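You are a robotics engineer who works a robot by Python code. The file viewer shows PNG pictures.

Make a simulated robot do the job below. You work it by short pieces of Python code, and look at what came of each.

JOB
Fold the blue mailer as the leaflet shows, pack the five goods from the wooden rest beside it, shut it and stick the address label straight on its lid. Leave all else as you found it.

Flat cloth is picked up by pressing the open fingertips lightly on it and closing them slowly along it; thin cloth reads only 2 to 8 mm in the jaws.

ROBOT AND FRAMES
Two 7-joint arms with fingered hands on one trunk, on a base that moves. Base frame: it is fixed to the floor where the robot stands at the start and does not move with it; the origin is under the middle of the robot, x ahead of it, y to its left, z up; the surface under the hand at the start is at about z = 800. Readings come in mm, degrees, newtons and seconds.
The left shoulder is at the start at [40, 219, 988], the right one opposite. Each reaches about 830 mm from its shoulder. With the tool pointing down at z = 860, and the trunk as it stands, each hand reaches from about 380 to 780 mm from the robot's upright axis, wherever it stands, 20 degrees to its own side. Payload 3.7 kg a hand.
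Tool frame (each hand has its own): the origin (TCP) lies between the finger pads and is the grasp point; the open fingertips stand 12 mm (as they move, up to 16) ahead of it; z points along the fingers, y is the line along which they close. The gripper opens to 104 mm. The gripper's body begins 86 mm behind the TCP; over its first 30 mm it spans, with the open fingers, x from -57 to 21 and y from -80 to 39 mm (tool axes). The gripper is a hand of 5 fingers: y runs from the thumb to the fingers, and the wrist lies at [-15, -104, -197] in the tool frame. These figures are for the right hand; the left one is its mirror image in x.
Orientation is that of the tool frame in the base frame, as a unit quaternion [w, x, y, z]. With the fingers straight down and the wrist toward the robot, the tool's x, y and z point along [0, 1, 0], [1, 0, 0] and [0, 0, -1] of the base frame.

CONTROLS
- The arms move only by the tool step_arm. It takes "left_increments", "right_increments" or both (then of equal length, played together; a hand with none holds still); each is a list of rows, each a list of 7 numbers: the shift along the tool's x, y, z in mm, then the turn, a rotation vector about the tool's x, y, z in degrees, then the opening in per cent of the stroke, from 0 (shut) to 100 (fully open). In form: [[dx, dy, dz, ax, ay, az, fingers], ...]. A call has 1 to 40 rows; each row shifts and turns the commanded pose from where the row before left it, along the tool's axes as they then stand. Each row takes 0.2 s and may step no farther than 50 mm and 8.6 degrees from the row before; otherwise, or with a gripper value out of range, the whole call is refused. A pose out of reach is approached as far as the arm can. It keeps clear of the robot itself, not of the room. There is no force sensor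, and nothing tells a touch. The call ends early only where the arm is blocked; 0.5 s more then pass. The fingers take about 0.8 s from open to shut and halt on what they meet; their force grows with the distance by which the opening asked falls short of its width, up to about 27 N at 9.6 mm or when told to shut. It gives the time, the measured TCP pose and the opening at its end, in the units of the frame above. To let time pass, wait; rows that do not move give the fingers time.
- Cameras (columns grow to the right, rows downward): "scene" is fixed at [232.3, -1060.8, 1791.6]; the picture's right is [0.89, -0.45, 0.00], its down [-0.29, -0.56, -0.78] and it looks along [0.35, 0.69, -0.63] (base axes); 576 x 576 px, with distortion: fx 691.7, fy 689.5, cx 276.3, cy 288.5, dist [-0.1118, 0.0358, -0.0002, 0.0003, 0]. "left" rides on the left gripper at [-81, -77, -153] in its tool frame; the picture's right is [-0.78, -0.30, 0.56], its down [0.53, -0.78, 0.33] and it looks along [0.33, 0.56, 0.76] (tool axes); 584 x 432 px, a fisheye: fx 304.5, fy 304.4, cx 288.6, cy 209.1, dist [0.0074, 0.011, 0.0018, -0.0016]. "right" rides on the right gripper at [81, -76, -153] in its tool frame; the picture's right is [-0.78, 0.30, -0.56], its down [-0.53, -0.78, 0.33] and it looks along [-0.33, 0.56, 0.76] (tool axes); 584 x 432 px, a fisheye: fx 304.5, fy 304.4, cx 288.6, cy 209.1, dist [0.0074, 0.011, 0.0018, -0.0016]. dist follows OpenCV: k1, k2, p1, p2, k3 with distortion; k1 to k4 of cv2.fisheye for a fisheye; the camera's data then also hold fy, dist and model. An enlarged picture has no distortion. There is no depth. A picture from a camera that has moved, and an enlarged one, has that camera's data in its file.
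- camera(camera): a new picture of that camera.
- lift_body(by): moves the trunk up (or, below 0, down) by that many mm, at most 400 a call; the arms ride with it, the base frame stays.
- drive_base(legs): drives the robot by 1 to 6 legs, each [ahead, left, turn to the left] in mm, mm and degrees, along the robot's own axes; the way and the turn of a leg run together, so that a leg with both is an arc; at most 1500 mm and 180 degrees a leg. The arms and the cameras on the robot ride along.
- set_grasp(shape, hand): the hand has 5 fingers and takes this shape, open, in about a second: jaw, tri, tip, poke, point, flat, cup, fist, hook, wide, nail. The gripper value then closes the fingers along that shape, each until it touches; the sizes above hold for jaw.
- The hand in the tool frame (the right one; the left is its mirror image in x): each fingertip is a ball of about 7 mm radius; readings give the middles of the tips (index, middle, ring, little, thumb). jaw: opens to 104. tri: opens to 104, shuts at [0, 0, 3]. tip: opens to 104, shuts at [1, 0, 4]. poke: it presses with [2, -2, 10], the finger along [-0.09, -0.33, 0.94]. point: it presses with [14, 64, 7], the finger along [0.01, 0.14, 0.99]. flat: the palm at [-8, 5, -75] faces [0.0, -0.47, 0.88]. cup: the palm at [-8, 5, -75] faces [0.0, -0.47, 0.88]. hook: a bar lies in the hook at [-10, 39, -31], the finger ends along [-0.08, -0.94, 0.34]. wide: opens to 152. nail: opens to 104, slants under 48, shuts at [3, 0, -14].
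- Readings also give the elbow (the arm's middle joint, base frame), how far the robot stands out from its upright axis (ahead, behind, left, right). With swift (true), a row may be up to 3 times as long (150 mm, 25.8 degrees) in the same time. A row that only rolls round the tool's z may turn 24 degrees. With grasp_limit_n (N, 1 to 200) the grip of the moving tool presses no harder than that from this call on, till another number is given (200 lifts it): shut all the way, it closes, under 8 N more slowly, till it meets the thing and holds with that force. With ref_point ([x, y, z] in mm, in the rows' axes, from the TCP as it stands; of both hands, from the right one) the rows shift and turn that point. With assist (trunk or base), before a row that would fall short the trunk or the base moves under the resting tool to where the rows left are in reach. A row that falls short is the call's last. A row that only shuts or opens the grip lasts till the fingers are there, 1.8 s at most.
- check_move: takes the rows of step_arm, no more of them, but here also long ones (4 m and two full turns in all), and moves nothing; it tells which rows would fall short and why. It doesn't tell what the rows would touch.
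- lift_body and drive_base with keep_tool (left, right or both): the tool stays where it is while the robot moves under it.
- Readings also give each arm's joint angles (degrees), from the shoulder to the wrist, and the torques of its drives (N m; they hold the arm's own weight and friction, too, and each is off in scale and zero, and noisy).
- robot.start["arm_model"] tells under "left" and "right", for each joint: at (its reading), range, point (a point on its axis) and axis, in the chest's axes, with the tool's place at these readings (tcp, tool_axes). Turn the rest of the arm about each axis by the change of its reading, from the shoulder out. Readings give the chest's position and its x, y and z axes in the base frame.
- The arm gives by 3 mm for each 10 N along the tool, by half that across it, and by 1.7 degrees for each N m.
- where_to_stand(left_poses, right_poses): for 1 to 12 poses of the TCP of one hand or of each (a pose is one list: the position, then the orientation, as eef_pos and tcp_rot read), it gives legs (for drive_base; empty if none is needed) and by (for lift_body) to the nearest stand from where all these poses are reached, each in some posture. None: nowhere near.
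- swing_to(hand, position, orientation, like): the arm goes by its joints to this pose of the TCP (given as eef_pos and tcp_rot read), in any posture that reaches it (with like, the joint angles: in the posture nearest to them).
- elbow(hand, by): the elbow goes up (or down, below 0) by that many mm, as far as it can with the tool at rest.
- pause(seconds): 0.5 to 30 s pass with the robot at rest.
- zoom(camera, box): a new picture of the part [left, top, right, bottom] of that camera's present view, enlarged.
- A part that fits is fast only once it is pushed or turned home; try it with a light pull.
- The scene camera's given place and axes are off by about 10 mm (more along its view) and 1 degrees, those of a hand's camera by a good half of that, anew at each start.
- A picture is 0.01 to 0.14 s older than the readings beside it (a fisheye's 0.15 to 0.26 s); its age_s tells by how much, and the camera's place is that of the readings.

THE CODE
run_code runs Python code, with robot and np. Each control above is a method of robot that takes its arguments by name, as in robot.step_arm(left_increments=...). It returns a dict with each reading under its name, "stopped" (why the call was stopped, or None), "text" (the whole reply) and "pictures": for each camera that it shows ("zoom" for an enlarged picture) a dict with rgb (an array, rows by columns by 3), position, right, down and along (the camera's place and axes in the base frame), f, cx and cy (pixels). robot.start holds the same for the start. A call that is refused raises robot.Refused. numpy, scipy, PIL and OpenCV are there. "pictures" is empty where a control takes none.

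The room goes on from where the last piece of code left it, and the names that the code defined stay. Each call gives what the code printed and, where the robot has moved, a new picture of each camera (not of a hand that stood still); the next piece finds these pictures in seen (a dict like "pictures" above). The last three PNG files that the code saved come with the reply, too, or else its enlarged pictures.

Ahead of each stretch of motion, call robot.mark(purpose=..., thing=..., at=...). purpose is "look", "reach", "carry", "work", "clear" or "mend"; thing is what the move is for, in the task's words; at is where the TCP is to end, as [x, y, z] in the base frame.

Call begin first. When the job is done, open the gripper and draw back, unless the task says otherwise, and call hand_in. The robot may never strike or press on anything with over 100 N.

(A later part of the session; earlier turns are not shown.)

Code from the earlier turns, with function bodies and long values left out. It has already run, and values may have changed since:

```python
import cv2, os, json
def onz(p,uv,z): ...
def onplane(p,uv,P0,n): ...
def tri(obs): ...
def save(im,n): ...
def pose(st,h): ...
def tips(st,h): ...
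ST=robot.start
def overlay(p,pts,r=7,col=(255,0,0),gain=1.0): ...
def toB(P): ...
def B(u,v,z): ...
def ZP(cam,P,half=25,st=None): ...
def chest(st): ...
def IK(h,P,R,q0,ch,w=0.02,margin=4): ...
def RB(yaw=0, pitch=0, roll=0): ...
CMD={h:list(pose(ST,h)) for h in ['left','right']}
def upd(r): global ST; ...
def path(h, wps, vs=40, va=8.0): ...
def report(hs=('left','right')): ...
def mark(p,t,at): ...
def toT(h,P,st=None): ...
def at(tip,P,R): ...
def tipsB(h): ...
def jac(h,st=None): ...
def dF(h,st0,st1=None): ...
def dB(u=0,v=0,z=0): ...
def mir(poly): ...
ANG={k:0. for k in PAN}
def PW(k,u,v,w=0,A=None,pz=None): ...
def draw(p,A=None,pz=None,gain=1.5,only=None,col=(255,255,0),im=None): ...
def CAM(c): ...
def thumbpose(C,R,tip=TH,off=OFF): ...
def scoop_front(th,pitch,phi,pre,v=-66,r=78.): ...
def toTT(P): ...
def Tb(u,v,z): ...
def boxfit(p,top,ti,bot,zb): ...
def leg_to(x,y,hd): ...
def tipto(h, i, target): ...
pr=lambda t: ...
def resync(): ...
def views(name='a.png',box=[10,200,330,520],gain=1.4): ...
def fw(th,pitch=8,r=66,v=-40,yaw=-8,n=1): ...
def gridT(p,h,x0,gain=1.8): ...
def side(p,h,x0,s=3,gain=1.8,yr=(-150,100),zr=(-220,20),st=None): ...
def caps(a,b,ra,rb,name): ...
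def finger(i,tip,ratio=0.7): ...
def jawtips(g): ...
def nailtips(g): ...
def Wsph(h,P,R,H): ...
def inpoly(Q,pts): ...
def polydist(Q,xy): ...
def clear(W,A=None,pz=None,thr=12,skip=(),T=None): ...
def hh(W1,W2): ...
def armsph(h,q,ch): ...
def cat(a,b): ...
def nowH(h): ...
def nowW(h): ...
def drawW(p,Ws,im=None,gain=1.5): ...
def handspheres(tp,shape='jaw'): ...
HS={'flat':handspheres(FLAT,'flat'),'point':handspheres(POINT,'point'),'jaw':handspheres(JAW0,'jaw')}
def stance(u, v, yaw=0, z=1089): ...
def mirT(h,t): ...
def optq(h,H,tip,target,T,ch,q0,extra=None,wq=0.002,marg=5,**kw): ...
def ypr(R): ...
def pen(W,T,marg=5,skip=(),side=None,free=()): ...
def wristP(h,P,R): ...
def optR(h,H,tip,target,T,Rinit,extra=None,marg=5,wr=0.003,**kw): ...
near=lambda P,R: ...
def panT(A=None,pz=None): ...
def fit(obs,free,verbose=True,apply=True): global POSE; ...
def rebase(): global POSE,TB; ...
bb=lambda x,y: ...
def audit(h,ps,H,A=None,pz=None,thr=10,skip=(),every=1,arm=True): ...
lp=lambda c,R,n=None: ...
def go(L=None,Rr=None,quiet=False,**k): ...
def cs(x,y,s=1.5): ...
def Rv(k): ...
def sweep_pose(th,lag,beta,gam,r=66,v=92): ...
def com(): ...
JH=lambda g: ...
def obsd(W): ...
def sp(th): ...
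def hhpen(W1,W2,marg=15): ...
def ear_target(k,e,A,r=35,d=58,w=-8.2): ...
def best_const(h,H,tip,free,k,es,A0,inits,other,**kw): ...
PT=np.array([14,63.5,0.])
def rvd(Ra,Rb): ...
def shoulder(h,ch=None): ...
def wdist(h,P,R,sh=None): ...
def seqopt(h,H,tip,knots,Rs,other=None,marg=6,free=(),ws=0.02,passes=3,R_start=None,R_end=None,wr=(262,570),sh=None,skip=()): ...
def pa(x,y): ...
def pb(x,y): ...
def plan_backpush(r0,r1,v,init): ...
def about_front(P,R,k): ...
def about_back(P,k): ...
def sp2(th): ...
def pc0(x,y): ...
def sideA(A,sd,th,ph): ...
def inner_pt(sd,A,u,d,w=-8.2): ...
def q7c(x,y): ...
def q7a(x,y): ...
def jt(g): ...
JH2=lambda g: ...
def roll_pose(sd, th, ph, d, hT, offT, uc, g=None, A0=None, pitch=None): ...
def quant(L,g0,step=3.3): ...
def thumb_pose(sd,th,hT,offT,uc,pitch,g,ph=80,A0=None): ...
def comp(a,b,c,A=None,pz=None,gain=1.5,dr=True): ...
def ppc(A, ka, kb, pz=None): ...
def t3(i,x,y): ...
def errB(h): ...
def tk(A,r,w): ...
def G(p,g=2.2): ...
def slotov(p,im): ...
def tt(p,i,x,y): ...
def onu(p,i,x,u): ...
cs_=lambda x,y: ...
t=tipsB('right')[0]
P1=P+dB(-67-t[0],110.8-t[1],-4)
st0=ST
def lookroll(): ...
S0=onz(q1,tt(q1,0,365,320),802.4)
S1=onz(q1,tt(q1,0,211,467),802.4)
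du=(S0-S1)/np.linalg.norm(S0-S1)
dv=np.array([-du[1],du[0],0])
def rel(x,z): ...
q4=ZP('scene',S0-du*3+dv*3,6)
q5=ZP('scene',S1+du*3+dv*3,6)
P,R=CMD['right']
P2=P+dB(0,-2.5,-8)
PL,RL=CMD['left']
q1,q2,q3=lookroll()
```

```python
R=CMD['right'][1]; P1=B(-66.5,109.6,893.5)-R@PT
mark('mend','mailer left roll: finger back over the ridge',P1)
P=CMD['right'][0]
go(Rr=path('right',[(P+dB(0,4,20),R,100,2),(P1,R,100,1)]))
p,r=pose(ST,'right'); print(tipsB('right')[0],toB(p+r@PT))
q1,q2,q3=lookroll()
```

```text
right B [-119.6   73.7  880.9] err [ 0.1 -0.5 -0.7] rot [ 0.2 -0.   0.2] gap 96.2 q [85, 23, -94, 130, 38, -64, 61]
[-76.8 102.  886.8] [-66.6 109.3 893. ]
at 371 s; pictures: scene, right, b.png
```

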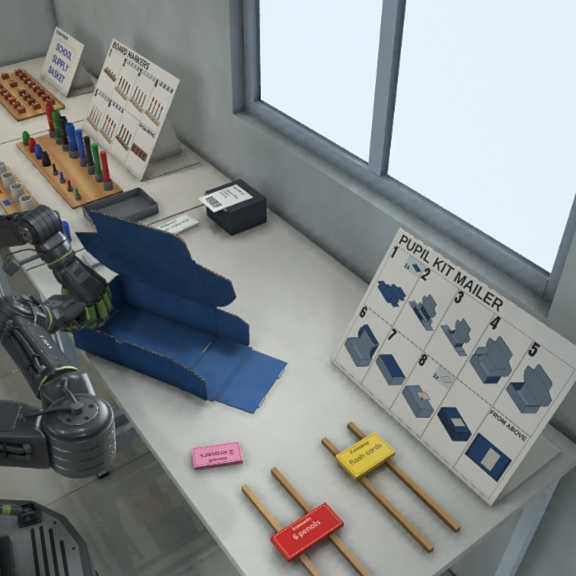

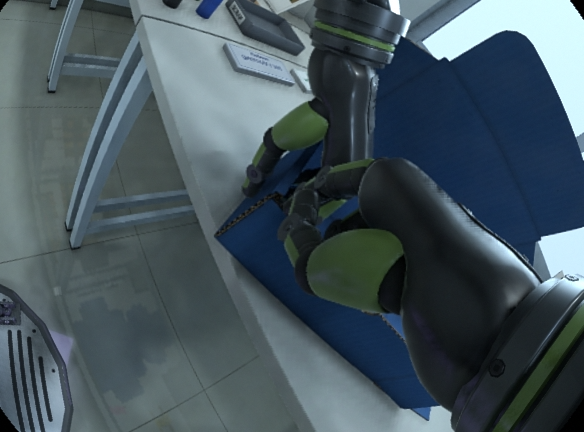

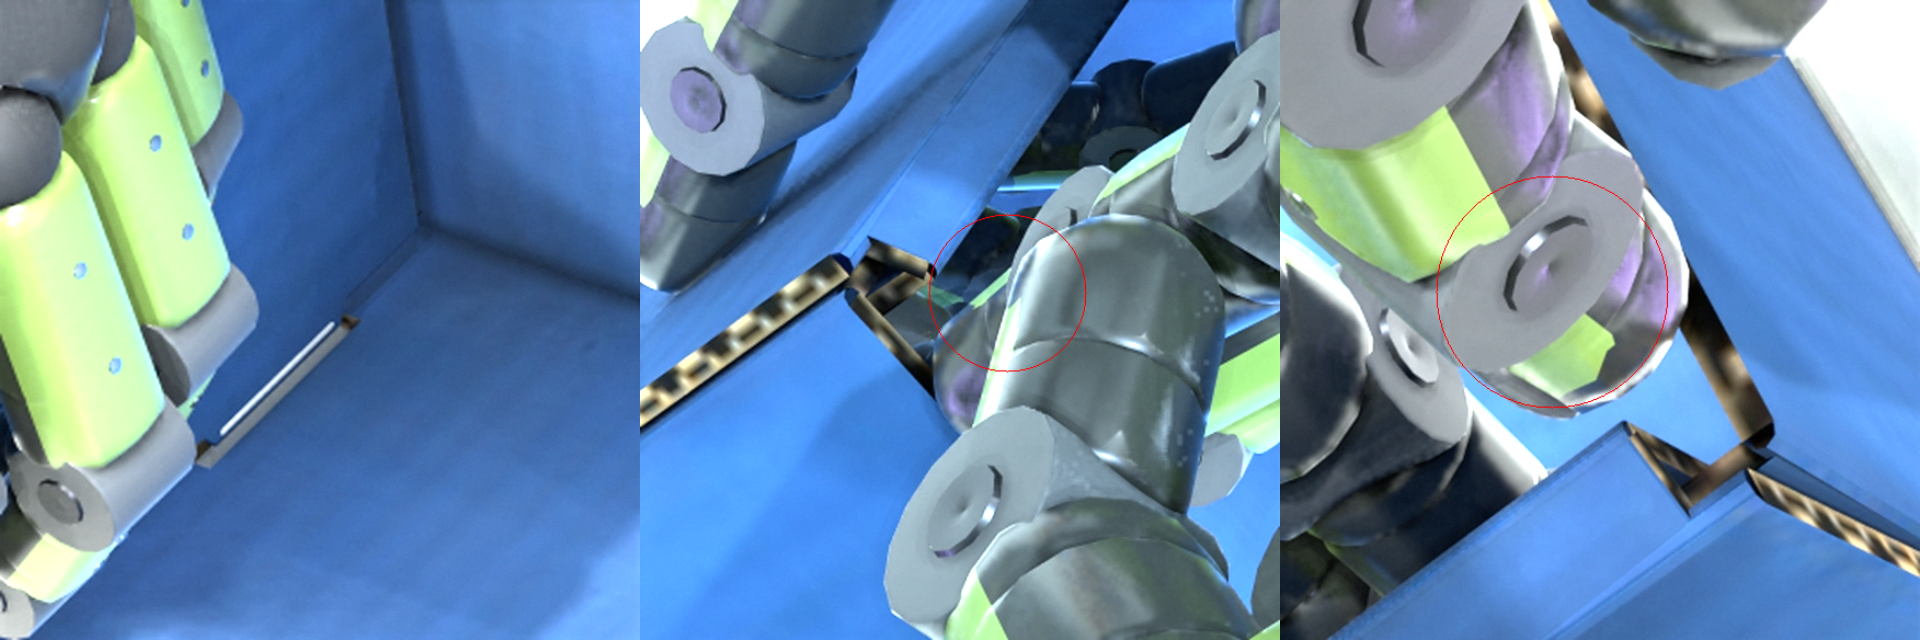

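```python
upd(robot.pause(seconds=0.5)); print(ST['text']); print(tipsB('right')[0])
q1,q2,q3=lookroll()
```

```text
t: 371.8
left_eef_pos: [352.6, 64.6, 838.1]
left_tcp_rot: [-0.051, 0.954, 0.296, -0.014]
left_finger_gap: 11.1
left_shape: jaw
left_fingertips: [[-6.3, 14.8, 3.3], [10.9, 14.6, 0.8], [27.5, 14.1, -1.2], [41.9, 13.5, -12.3], [-1.5, -5.6, 2.0]]
left_joint angles: [33.8, 49.0, -32.4, 128.8, 63.7, -85.8, 6.4]
left_joint torques: [9.64, 5.37, 5.37, 3.07, -0.13, 0.51, -0.01]
left_elbow: [176.5, 365.3, 922.3]
right_eef_pos: [310.3, -17.5, 881.1]
right_tcp_rot: [0.075, 0.333, 0.936, 0.083]
right_finger_gap: 96.2
right_shape: point
right_fingertips: [[12.8, 62.4, 0.0], [-9.7, -7.4, -57.3], [-24.0, -10.0, -63.6], [-36.6, -10.0, -67.2], [16.3, 30.8, -27.2]]
right_joint angles: [85.0, 22.4, -94.0, 130.4, 38.3, -63.8, 60.8]
right_joint torques: [15.46, 0.65, 5.84, 0.66, -0.79, 0.45, 0.02]
right_elbow: [263.4, -419.1, 1066.0]
trunk travel left (down, up): [-329.0, 142.0]
robot x, y, heading: [-44.5, -61.6, -5.9]
stands out: [449.0, 384.0, 529.0, 383.0]
chest position: [-41.8, -62.0, 1092.1]
chest axes: [[0.9943, -0.1062, -0.0014], [0.1062, 0.9943, -0.001], [0.0015, 0.0008, 1.0]]
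[-66.9 107.6 892.8]
at 372 s; pictures: scene, b.png
```

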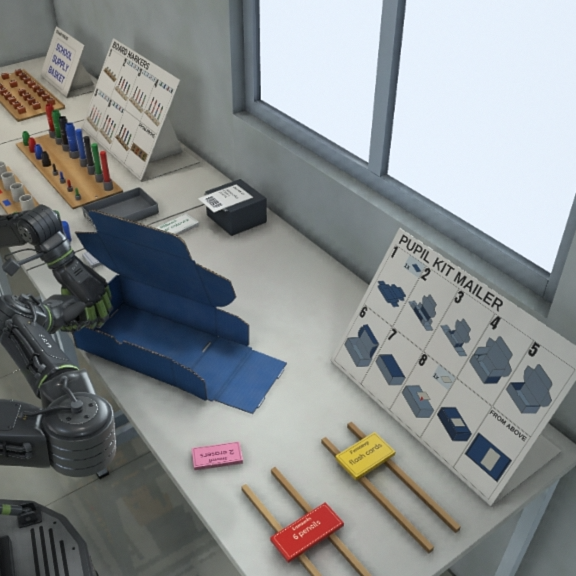

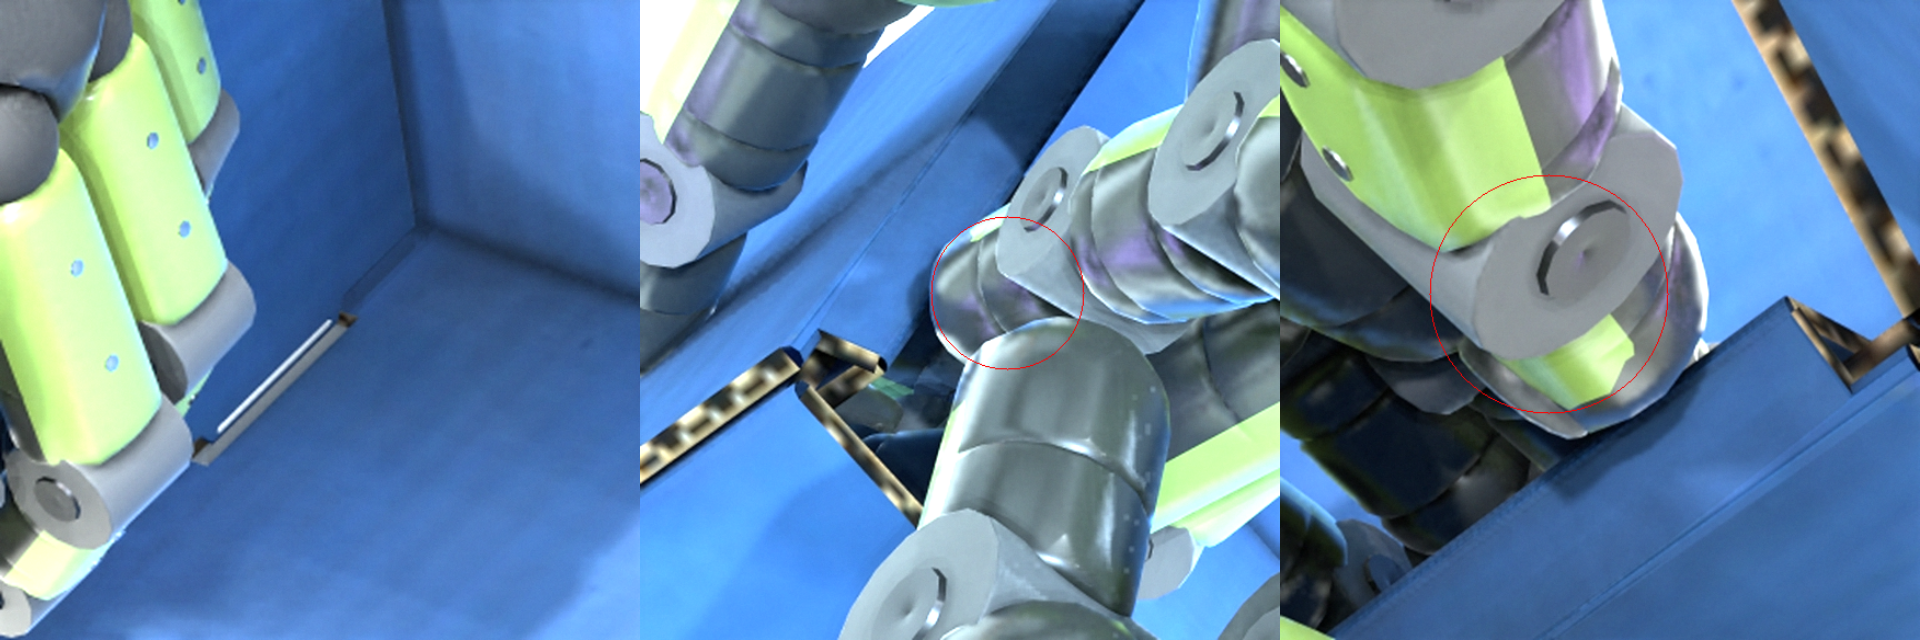

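```python
Xi=tri([(q2,tt(q2,1,881,354)),(q3,tt(q3,2,1788,296))]); Xo=tri([(q2,tt(q2,1,820,330)),(q3,tt(q3,2,1853,395))])
print(toB(Xi[0]),Xi[1],toB(Xo[0]),Xo[1])
for z in (883,885): print(z,'R',toB(onz(q2,tt(q2,1,881,354),z)),toB(onz(q2,tt(q2,1,1117,0),z)),'L',toB(onz(q3,tt(q3,2,1788,296),z)),toB(onz(q3,tt(q3,2,1362,620),z)))
print('tip',toB(onz(q2,tt(q2,1,1008,293),893)),toB(onz(q3,tt(q3,2,1590,320),893)),toB(q2['position']),toB(q3['position']))
```

```text
[-77.5 110.9 884.7] [0.48110967649714814, 0.48110967649714076] [-77.3 116.2 880.6] [0.9350930972278977, 0.9350930972278299]
883 R [-74.6 110.3 883. ] [  4.9 120.8 883. ] L [-77.  110.5 883. ] [-41.5 115.3 883. ]
885 R [-77.3 110.6 885. ] [  1.  120.9 885. ] L [-77.9 111.6 885. ] [-42.9 116.3 885. ]
tip [-67.2 107.5 893. ] [-69.1 110.7 893. ] [-248.8  127.1 1010.4] [-126.8  172.5 1001.5]
at 372 s; pictures: none, as the robot has not moved
```

```python
P,R=CMD['right']; P1=P+dB(0,3.3,0); P2=P1+dB(0,-0.5,-20)
mark('work','mailer left roll: press the tabs home',P2); st0=ST
go(Rr=path('right',[(P1,R,100,1),(P2,R,100,5),(P2,R,100,1)]),grasp_limit_n=200)
p,r=pose(ST,'right'); print(tipsB('right')[0],toB(p+r@PT),dF('right',st0))
q1,q2,q3=lookroll()
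```

```text
right B [-119.7   79.2  868.3] err [0.  2.2 6.7] rot [ 1.  -1.6  0.4] gap 0.1 q [82, 23, -95, 131, 33, -63, 62]
[-62.6 117.2 886.8] [-67.1 114.7 882.3] [ -1.5  -4.2 -10.6]
at 374 s; pictures: scene, right, b.png
```

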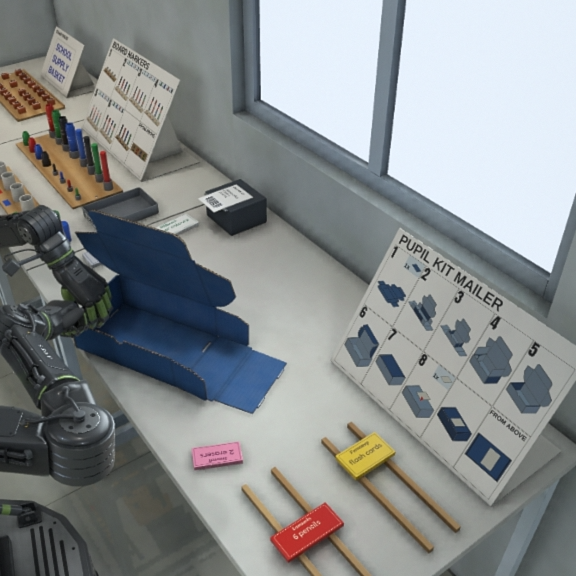

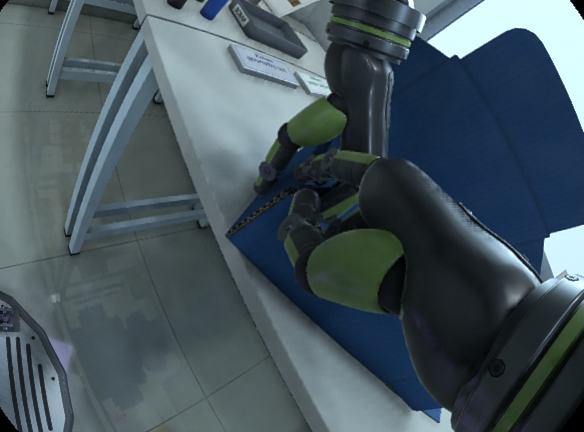

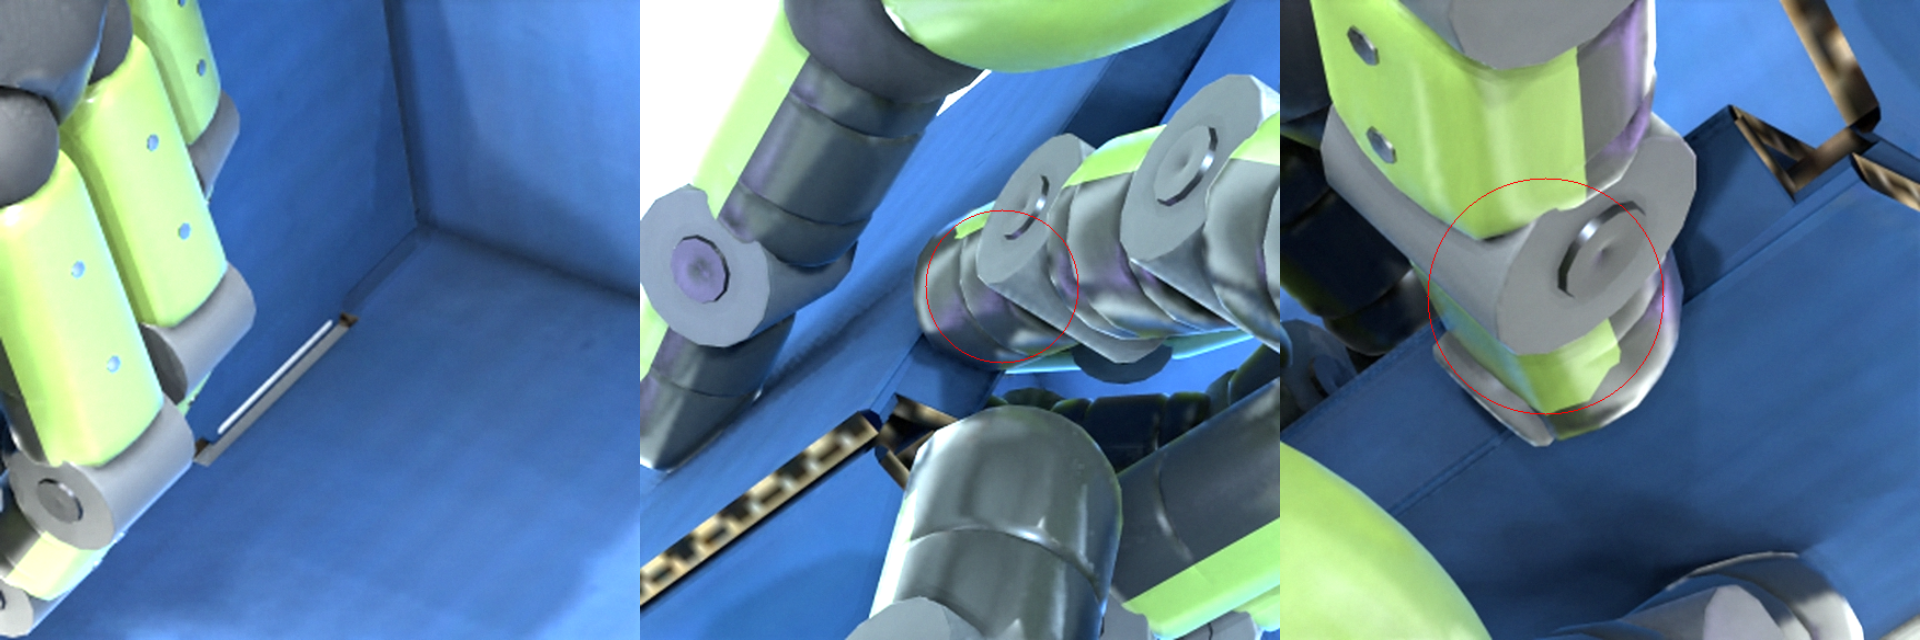

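```python
H=JH2(8)
for n in ['index1','index2','index3','middle1','ring1','little1','thumb0','thumb1','thumb2','palm']:
    m=H[2]==n; print(n,m.sum(),H[0][m][0].round(0),H[0][m][-1].round(0),H[1][m][[0,-1]])
s1=ZP('scene',B(-30,110,890),40); s2=ZP('right',B(-35,120,890),75)
save(np.hstack([cv2.resize(drawW(p,[nowW('left')],gain=2.0),(900,900)) for p in (s1,s2)]),'a.png')
```

```text
index1 11 [  9.  27. -78.] [  7.  26. -33.] [9.5 8.5]
index2 7 [  7.  26. -33.] [ 7. 18. -9.] [8.5 8. ]
index3 4 [ 7. 18. -9.] [ 6. 13.  2.] [8.  7.2]
middle1 12 [-11.  27. -86.] [-11.  24. -38.] [9.5 8.5]
ring1 11 [-28.  25. -83.] [-28.  30. -38.] [9.5 8.5]
little1 9 [-46.  20. -78.] [-44.  28. -43.] [9.5 8.5]
thumb0 9 [  2. -24. -98.] [  1. -30. -51.] [15.  11.5]
thumb1 9 [  1. -30. -51.] [  0. -20. -16.] [10.   8.7]
thumb2 6 [  0. -20. -16.] [  0. -10.   1.] [8.7 7.5]
palm 44 [  8.  19. -86.] [ -28.  -46. -124.] [15. 19.]
at 374 s; pictures: a.png
```

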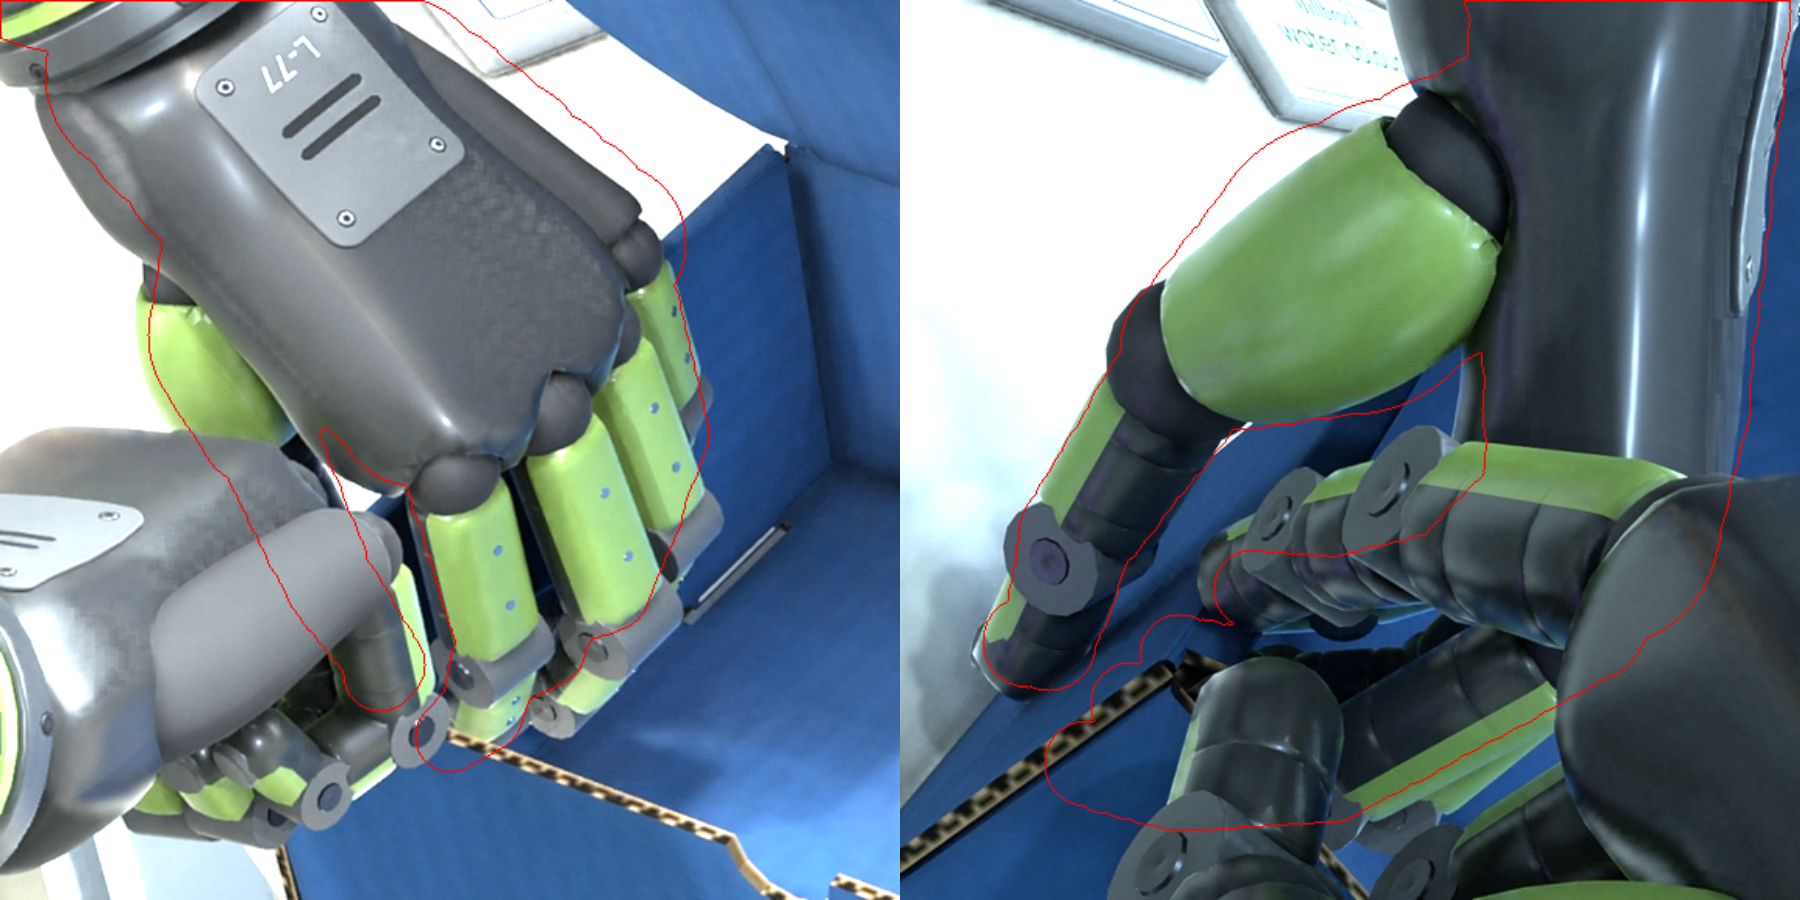

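```python
P,R=CMD['right']; Rf=RB(8,12,0)
Pf=B(-118,100,918)
L1=path('right',[(P+dB(-3,0,22),R,100,2),(Pf,Rf,100,2)])
WL=cat(nowW('left'),armsph('left',np.array(ST['left_joint angles']),chest(ST)))
POSE=[11.5,2.8,6.4,0,0,0]
print(toB(P),[hh(Wsph('right',p,r,HS['point']),WL) for p,r,g in L1])
audit('right',L1,HS['point'],thr=12)
for H in [JH(0),JH(50),JH(100)]:
    W=Wsph('right',Pf,Rf,H); print(clear(W),hh(W,WL))
```

```text
[-119.7   77.   861.6] [(16.2, 'indexT', 'index1'), (13.5, 'index2', 'palm'), (2.6, 'index3', 'palm'), (-7.5, 'indexT', 'palm')]
0 ik 0 [83, 22, -95, 130, 36, -64, 61] [('front', 'index3', 4.4), ('eFL', 'indexT', 0.1), ('oL', 'indexT', -1.3), ('sL', 'indexT', -6.8), ('iL', 'indexT', -6.8)]
1 ik 0 [85, 22, -94, 130, 38, -65, 61] [('front', 'indexT', 11.0), ('eFL', 'indexT', 10.6), ('oL', 'indexT', 7.8), ('sL', 'indexT', 4.2), ('iL', 'indexT', 4.2)]
2 ik 0 [85, 18, -91, 131, 40, -72, 68] []
3 ik 0 [86, 14, -88, 130, 41, -78, 75] []
[] (33.1, 'ring2', 'palm')
[] (12.8, 'index2', 'palm')
[] (-10.6, 'middleT', 'palm')
at 374 s; pictures: none, as the robot has not moved
```

```python
Pf=B(-143,92,910)
L1=path('right',[(P+dB(-5,0,22),R,100,2),(Pf,Rf,100,2)])
cl=[hh(Wsph('right',p,r,HS['point']),WL)[0] for p,r,g in L1]+[hh(Wsph('right',Pf,Rf,JH(100)),WL)[0]]; print(cl); assert min(cl)>6
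mark('mend','mailer left roll: change to the knuckle',Pf); go(Rr=L1)
upd(robot.set_grasp(shape='fist',hand='right')); print(ST['right_fingertips'])
p,r=pose(ST,'right'); K=p+r@[7,15,-25]
f1=ZP('scene',K,30); f2=ZP('left',K,85); f3=ZP('right',K,75)
save(np.hstack([cv2.resize(overlay(q,list(tips(ST,'right'))+[K],gain=2.0),(640,640)) for q in (f1,f2,f3)]),'a.png')
```

```text
[16.9, 15.1, 14.2, 15.7, 14.2]
right B [-145.7   90.5  910.9] err [-2.7 -1.5  0.9] rot [-0.1 -0.  -0.1] gap 96.1 q [85, 18, -89, 137, 39, -81, 77]
[[6.5, -5.9, -55.0], [-10.2, -8.1, -52.7], [-25.4, -10.3, -58.8], [-37.6, -12.4, -60.7], [21.2, 19.8, -18.9]]
at 377 s; pictures: scene, right, a.png
```

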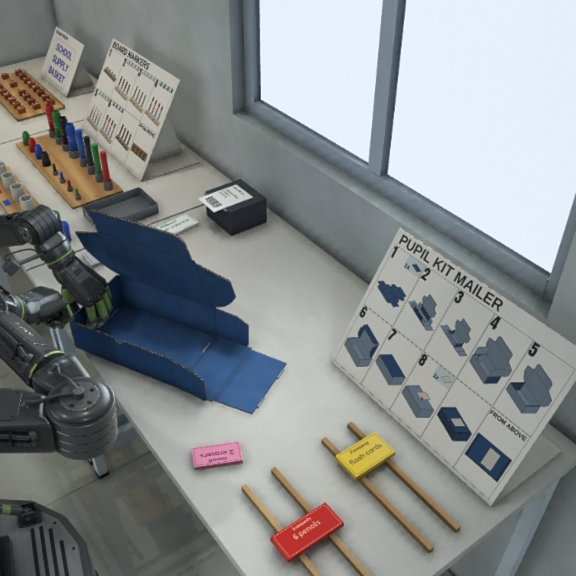

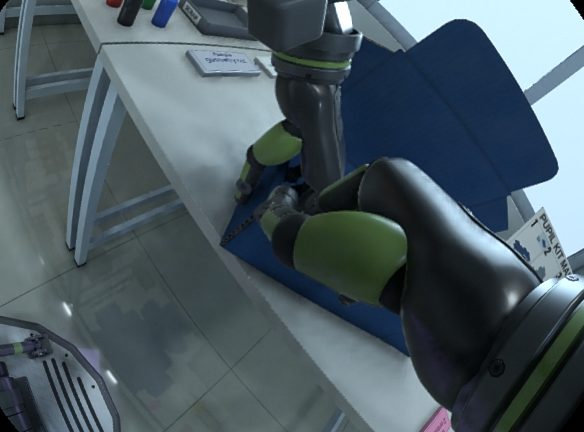

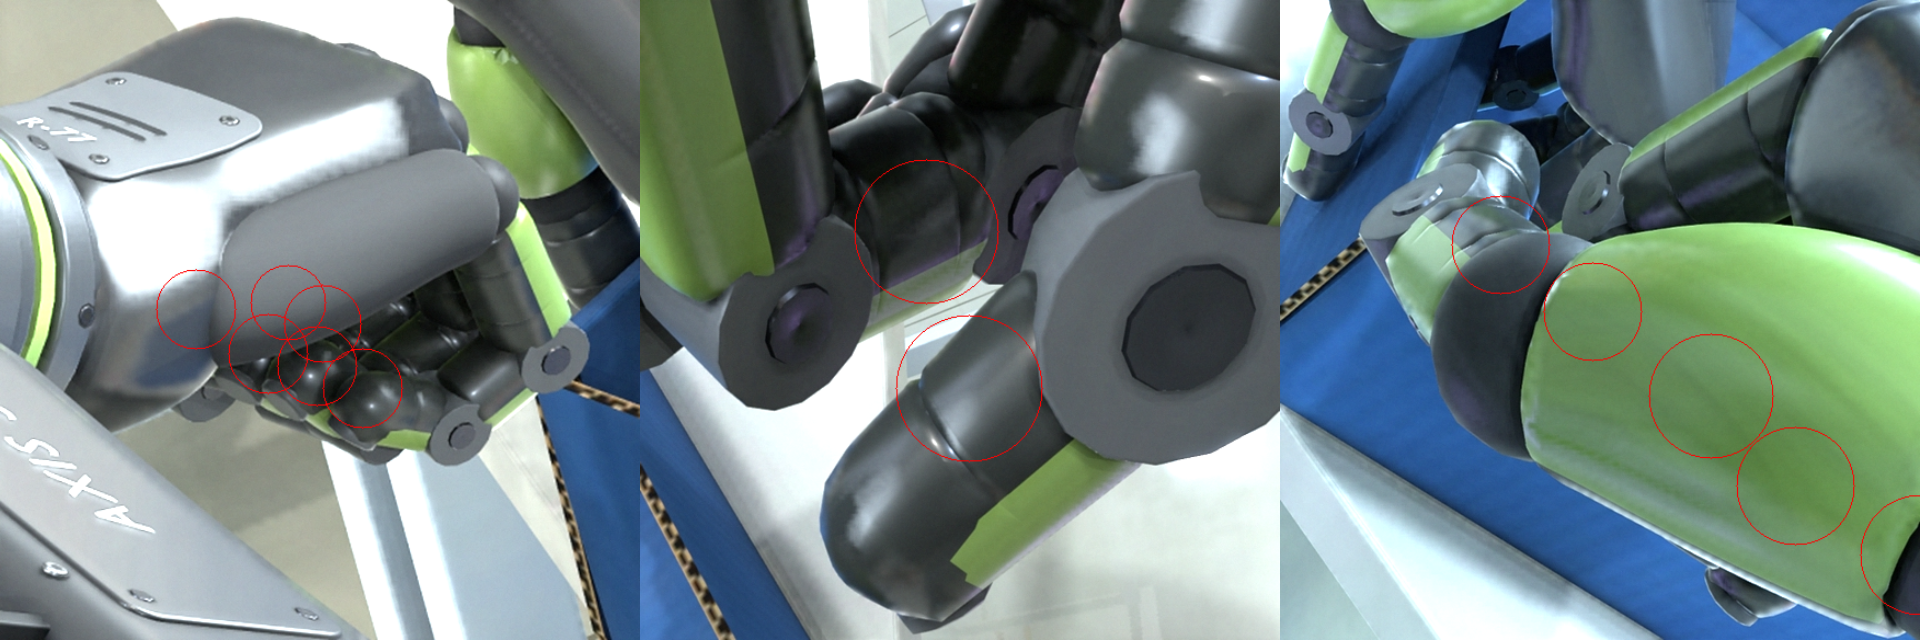

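```python
def tool(X): return ((X-p)@r).round(1)
for nm,o in [('indexPIP',[(f2,tt(f2,1,797,325)),(f3,tt(f3,2,1596,190))]),('thumbIP',[(f2,tt(f2,1,1190,327)),(f3,tt(f3,2,1418,199))])]:
    X,e=tri(o); print(nm,tool(X),e)
for xx in (13,15): print('indexDIP',tool(onplane(f2,tt(f2,1,1043,203),p+r@[xx,0,0],r[:,0])),'PIP',tool(onplane(f2,tt(f2,1,797,325),p+r@[xx,0,0],r[:,0])))
for xx in (-48,-52): print('little PIP',tool(onplane(f1,tt(f1,0,556,359),p+r@[xx,0,0],r[:,0])),'DIP',tool(onplane(f1,tt(f1,0,461,436),p+r@[xx-0,0,0],r[:,0])),'MCP',tool(onplane(f1,tt(f1,0,487,192),p+r@[xx+5,0,0],r[:,0])))
g1=CAM('left'); g2=ZP('scene',B(-60,110,900),60)
save(np.hstack([cv2.resize(G(g1,2.0),(1168,864)),cv2.resize(G(g2,2.0),(800,864))]),'a.png')
```

```text
indexPIP [ 13.8  31.  -28.8] [0.9238549101941229, 0.9238549101941231]
thumbIP [ 38.7  10.7 -30.6] [0.6623470363734659, 0.6623470363733621]
indexDIP [ 13.    6.2 -25.2] PIP [ 13.   31.3 -29.3]
indexDIP [ 15.    7.5 -27. ] PIP [ 15.   31.8 -31. ]
little PIP [-48.   17.9 -36.4] DIP [-48.   -6.5 -44.3] MCP [-43.   24.7 -74. ]
little PIP [-52.   15.2 -41.7] DIP [-52.   -9.1 -49.5] MCP [-47.  22. -79.]
at 377 s; pictures: a.png
```

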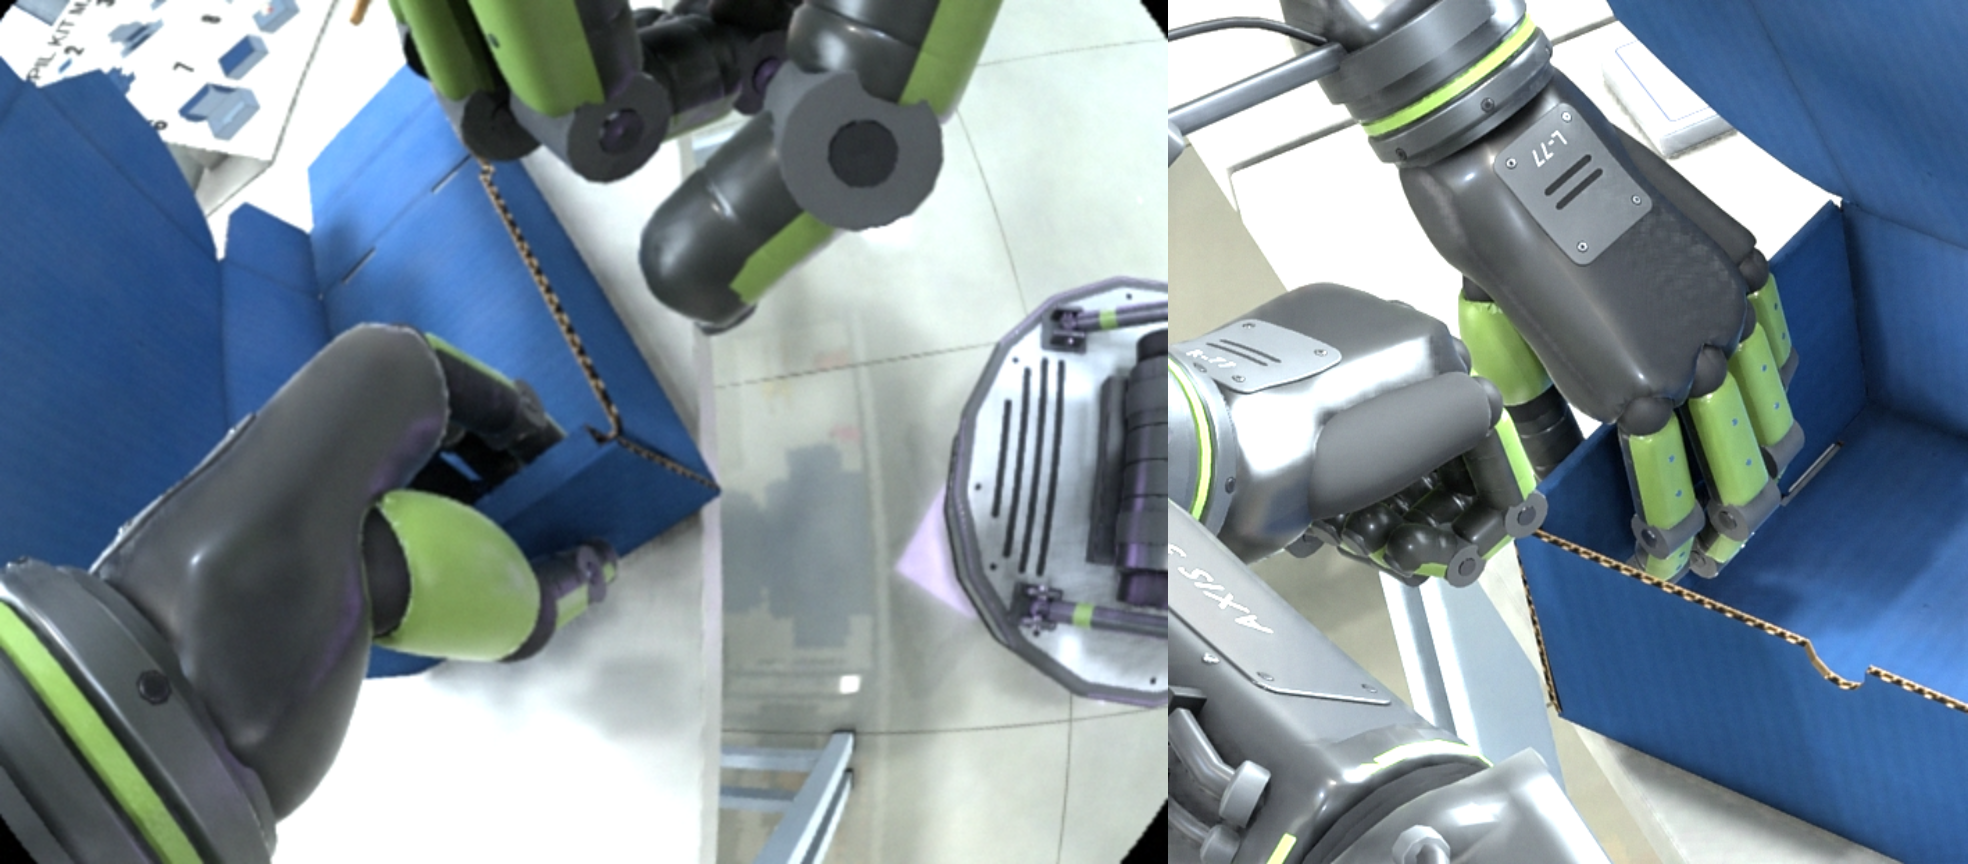

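```python
a,b,c=views()
q1=ZP('scene',B(50,124,806),14); s1=ZP('scene',B(25,-270,802),40); q3=ZP('left',B(-76,114,878),22); q2=ZP('right',B(-79,116,840),45)
save(np.hstack([cv2.resize(draw(x,gain=1.8),(640,640)) for x in (s1,q3,q2)]),'b.png')
P,R=CMD['left']; print(ypr(R),toB(P),ST['left_fingertips'])
```

```text
[-86, -6, 0] [-41.8 124.5 838. ] [[-6.2, 13.7, 3.7], [10.8, 13.8, 1.4], [27.5, 14.1, -1.2], [41.9, 13.5, -12.3], [-1.5, -5.6, 2.0]]
at 377 s; pictures: a.png, b.png
```

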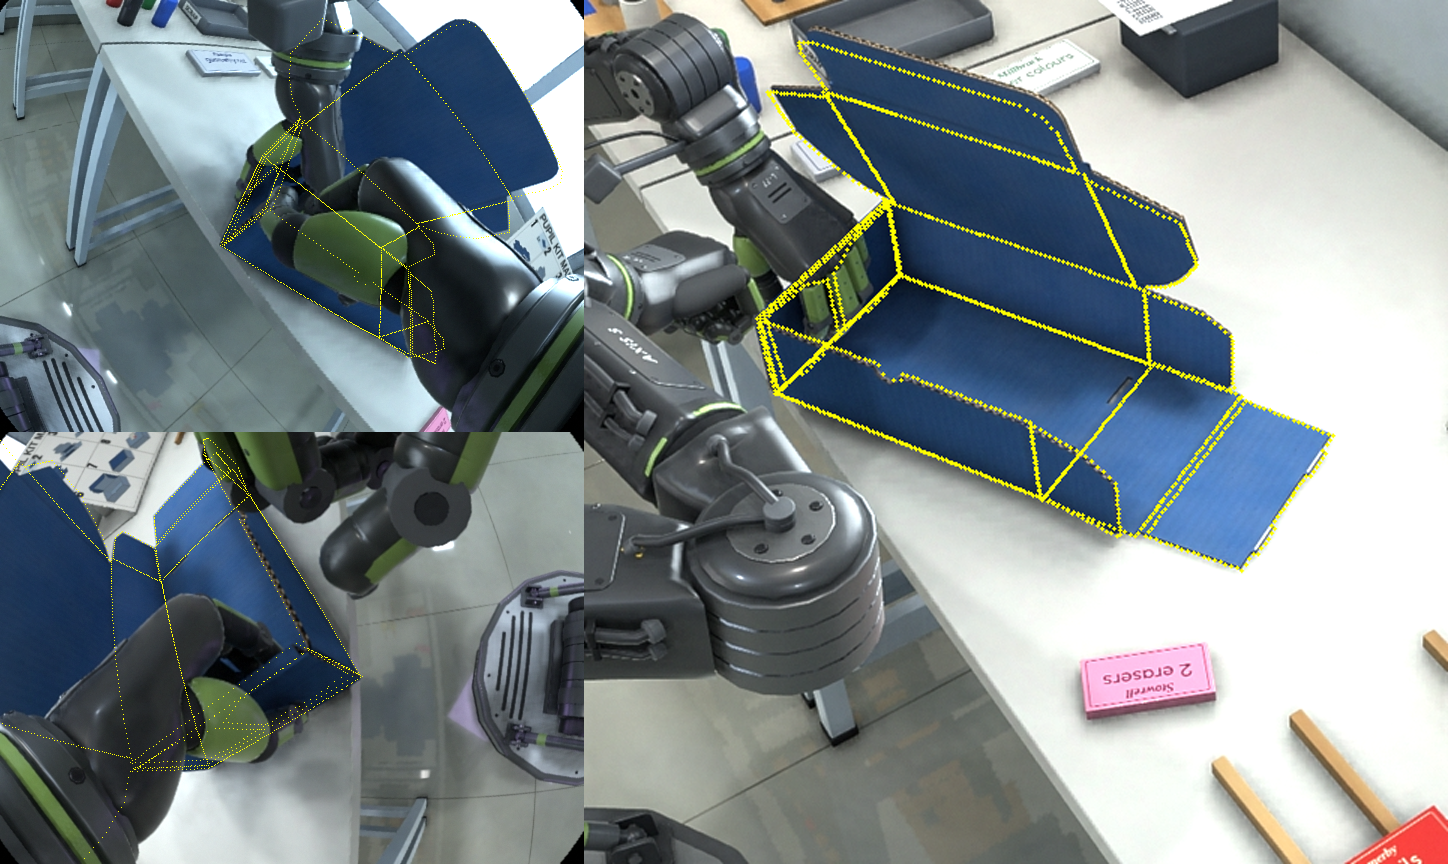

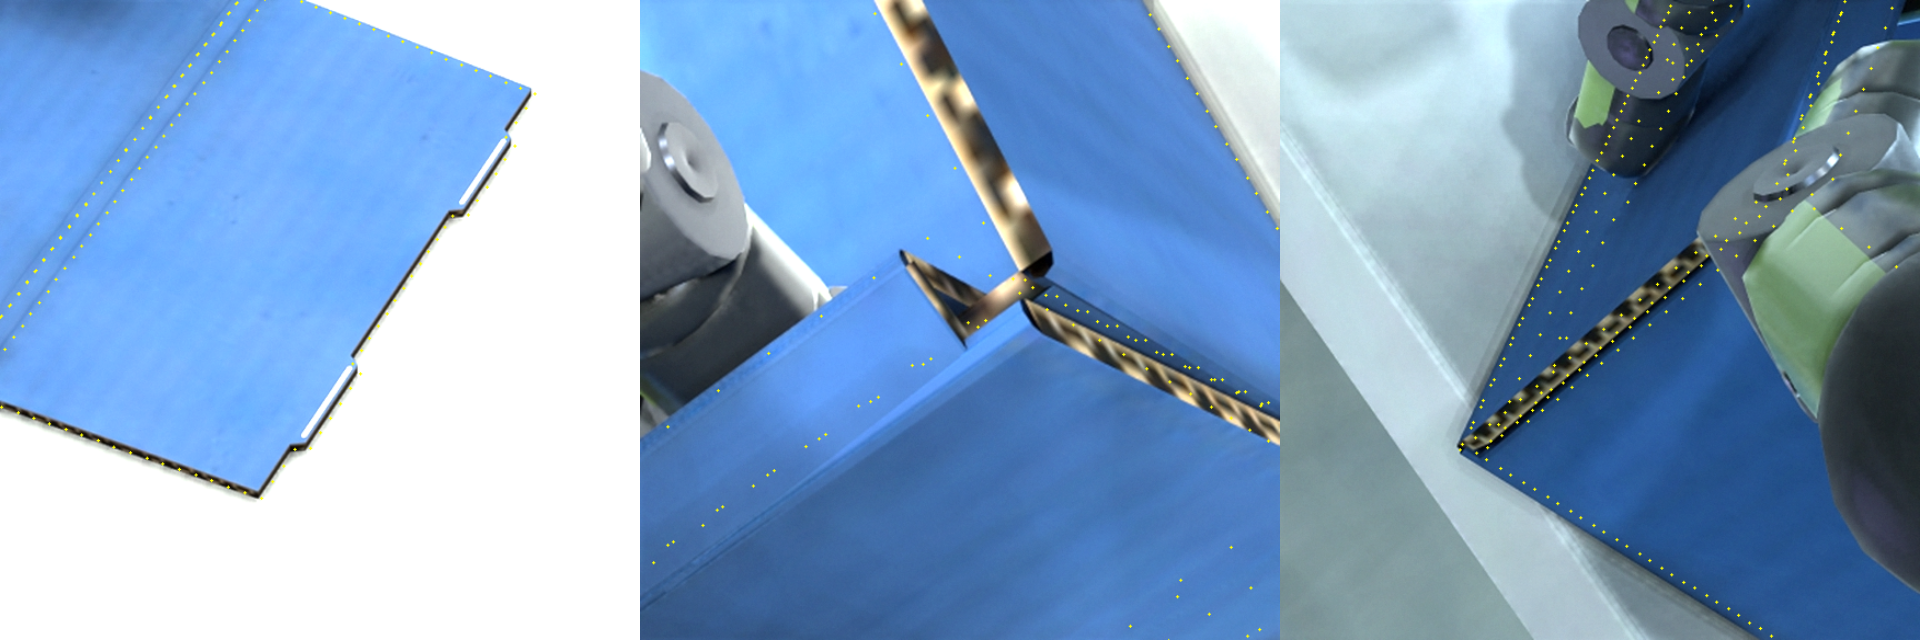

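```python
POSE=[11.0,2.8,6.4,0,0,0]; rebase(); ANG.update(sL=55,iL=125,tuck=-2)
P,R=pose(ST,'left'); print(ypr(R),toB(P),tipsB('left'))
tl=np.array(ST['left_fingertips']); pc=np.array([0,4.3,2.5]); print('pinch centre',toB(P+R@pc))
nP=np.array([0,-.47,.88]); nP/=np.linalg.norm(nP)
q0=np.array(ST['left_joint angles'])
for pit,rol in [(8,0),(8,-12),(6,-15),(4,-20),(8,-20)]:
    Rn=RB(-91,pit,rol)
    Pn=B(-40,120.3,820)-Rn@pc
    out=[]
    for x in (-15,0,20,40):   # point of the palm plane over the ridge at this x
        f=lambda y:Pn+Rn@np.array([x,y,-75+(y-5)*.47/.88])
        ys=np.linspace(-20,40,121); i=np.argmin([abs(toB(f(y))[1]-118.2) for y in ys]); out.append((x,ys[i],*toB(f(ys[i]))[[0,2]].round(1)))
    dz=884.5-min(o[3] for o in out); Pn=Pn+[0,0,dz]
    q,e=IK('left',Pn,Rn,q0,chest(ST))
    print(pit,rol,[tuple(float(v) for v in o) for o in out],'pinch z',round(820+dz,1),'tips z',toB(Pn+tl@Rn.T)[:,2],round(e),np.round(q).astype(int).tolist())
    print('   ',clear(cat(Wsph('left',Pn,Rn,nowH('left')),armsph('left',q,chest(ST))),thr=15,skip=('iL','oL','eFL','eBL')))
```

```text
[-92, -6, 0] [-38.8 125.5 838. ] [[-45.5 112.5 832.9]
 [-28.5 111.5 835.2]
 [-11.8 110.3 837.8]
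 [  2.5 109.2 849. ]
 [-40.  131.4 836.6]]
pinch centre [-38.9 121.5 835.1]
8 0 [(-15.0, 16.5, -55.0, 892.4), (0.0, 16.5, -40.0, 892.4), (20.0, 16.0, -20.0, 892.6), (40.0, 16.0, -0.0, 892.6)] pinch z 812.1 tips z [812.2 814.5 817.1 828.  811.2] 0 [14, 55, -24, 132, 60, -62, 0]
    [('floor', 'indexT', 2.8), ('sL', 'little1', -4.1), ('table', 'thumbT', 3.5)]
8 -12 [(-15.0, 16.5, -39.7, 893.9), (0.0, 16.0, -24.9, 891.0), (20.0, 16.0, -5.4, 886.8), (40.0, 15.5, 14.2, 882.8)] pinch z 821.7 tips z [823.1 821.8 820.9 828.6 821.1] 0 [14, 53, -18, 125, 75, -66, -4]
    [('floor', 'ringT', 11.5), ('sL', 'little1', -4.2), ('table', 'thumbT', 13.4)]
6 -15 [(-15.0, 14.0, -35.6, 894.7), (0.0, 13.5, -21.0, 891.0), (20.0, 13.5, -1.7, 885.8), (40.0, 13.0, 17.7, 880.9)] pinch z 823.6 tips z [825.  822.8 821.  827.9 823.5] 0 [17, 52, -18, 123, 77, -69, -3]
    [('floor', 'ringT', 11.6), ('fL', 'wrist', 9.8), ('sL', 'little1', -2.7), ('table', 'ringT', 13.6)]
4 -20 [(-15.0, 11.5, -28.7, 895.0), (0.0, 11.0, -14.5, 890.1), (20.0, 11.0, 4.3, 883.2), (40.0, 10.5, 23.1, 876.6)] pinch z 827.9 tips z [829.5 825.9 822.6 828.  828.2] 0 [19, 50, -18, 119, 82, -73, -3]
    [('floor', 'ringT', 13.2), ('fL', 'wrist', -3.2), ('sL', 'palm', -1.4)]
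8 -20 [(-15.0, 16.5, -29.4, 893.1), (0.0, 16.0, -15.2, 888.2), (20.0, 15.5, 3.7, 881.5), (40.0, 15.5, 22.4, 874.7)] pinch z 829.8 tips z [832.  828.4 825.1 830.4 829.5] 0 [15, 50, -14, 120, 82, -70, -5]
    [('fL', 'wrist', 6.7), ('sL', 'little1', -4.8)]
at 377 s; pictures: none, as the robot has not moved
```

```python
Rn=RB(-91,5,-15); Pa=B(-39,121.5,827)-Rn@pc; Pb=B(-39,121.5,810)-Rn@pc
mark('work','mailer left roll: press the tabs home with the palm',Pb); st0=ST
go(L=path('left',[(Pa,Rn,0,5),(Pb,Rn,0,4),(Pb,Rn,0,1)]),grasp_limit_n=8)
print(tipsB('left'),dF('left',st0))
def lookL():
    q1=ZP('scene',B(45,117,815),22); q2=ZP('right',B(-40,120,870),60); q3=ZP('left',B(-76,120,878),26)
    save(np.hstack([cv2.resize(G(x,2.0),(640,640)) for x in (q1,q2,q3)]),'b.png'); return q1,q2,q3
q1,q2,q3=lookL()
```

```text
left B [-38.1 124.3 820.8] err [ 0.3 -1.7  8.8] rot [-0.5 -1.1 -0.3] gap 10.4 q [19, 53, -21, 122, 77, -68, -3]
[[-46.5 110.2 820.2]
 [-27.7 109.5 817.8]
 [-12.1 107.5 815.5]
 [  5.9 110.2 823.1]
 [-39.5 130.3 818.5]] [ -2.3  -0.4 -15.5]
at 379 s; pictures: scene, right, left, b.png
```

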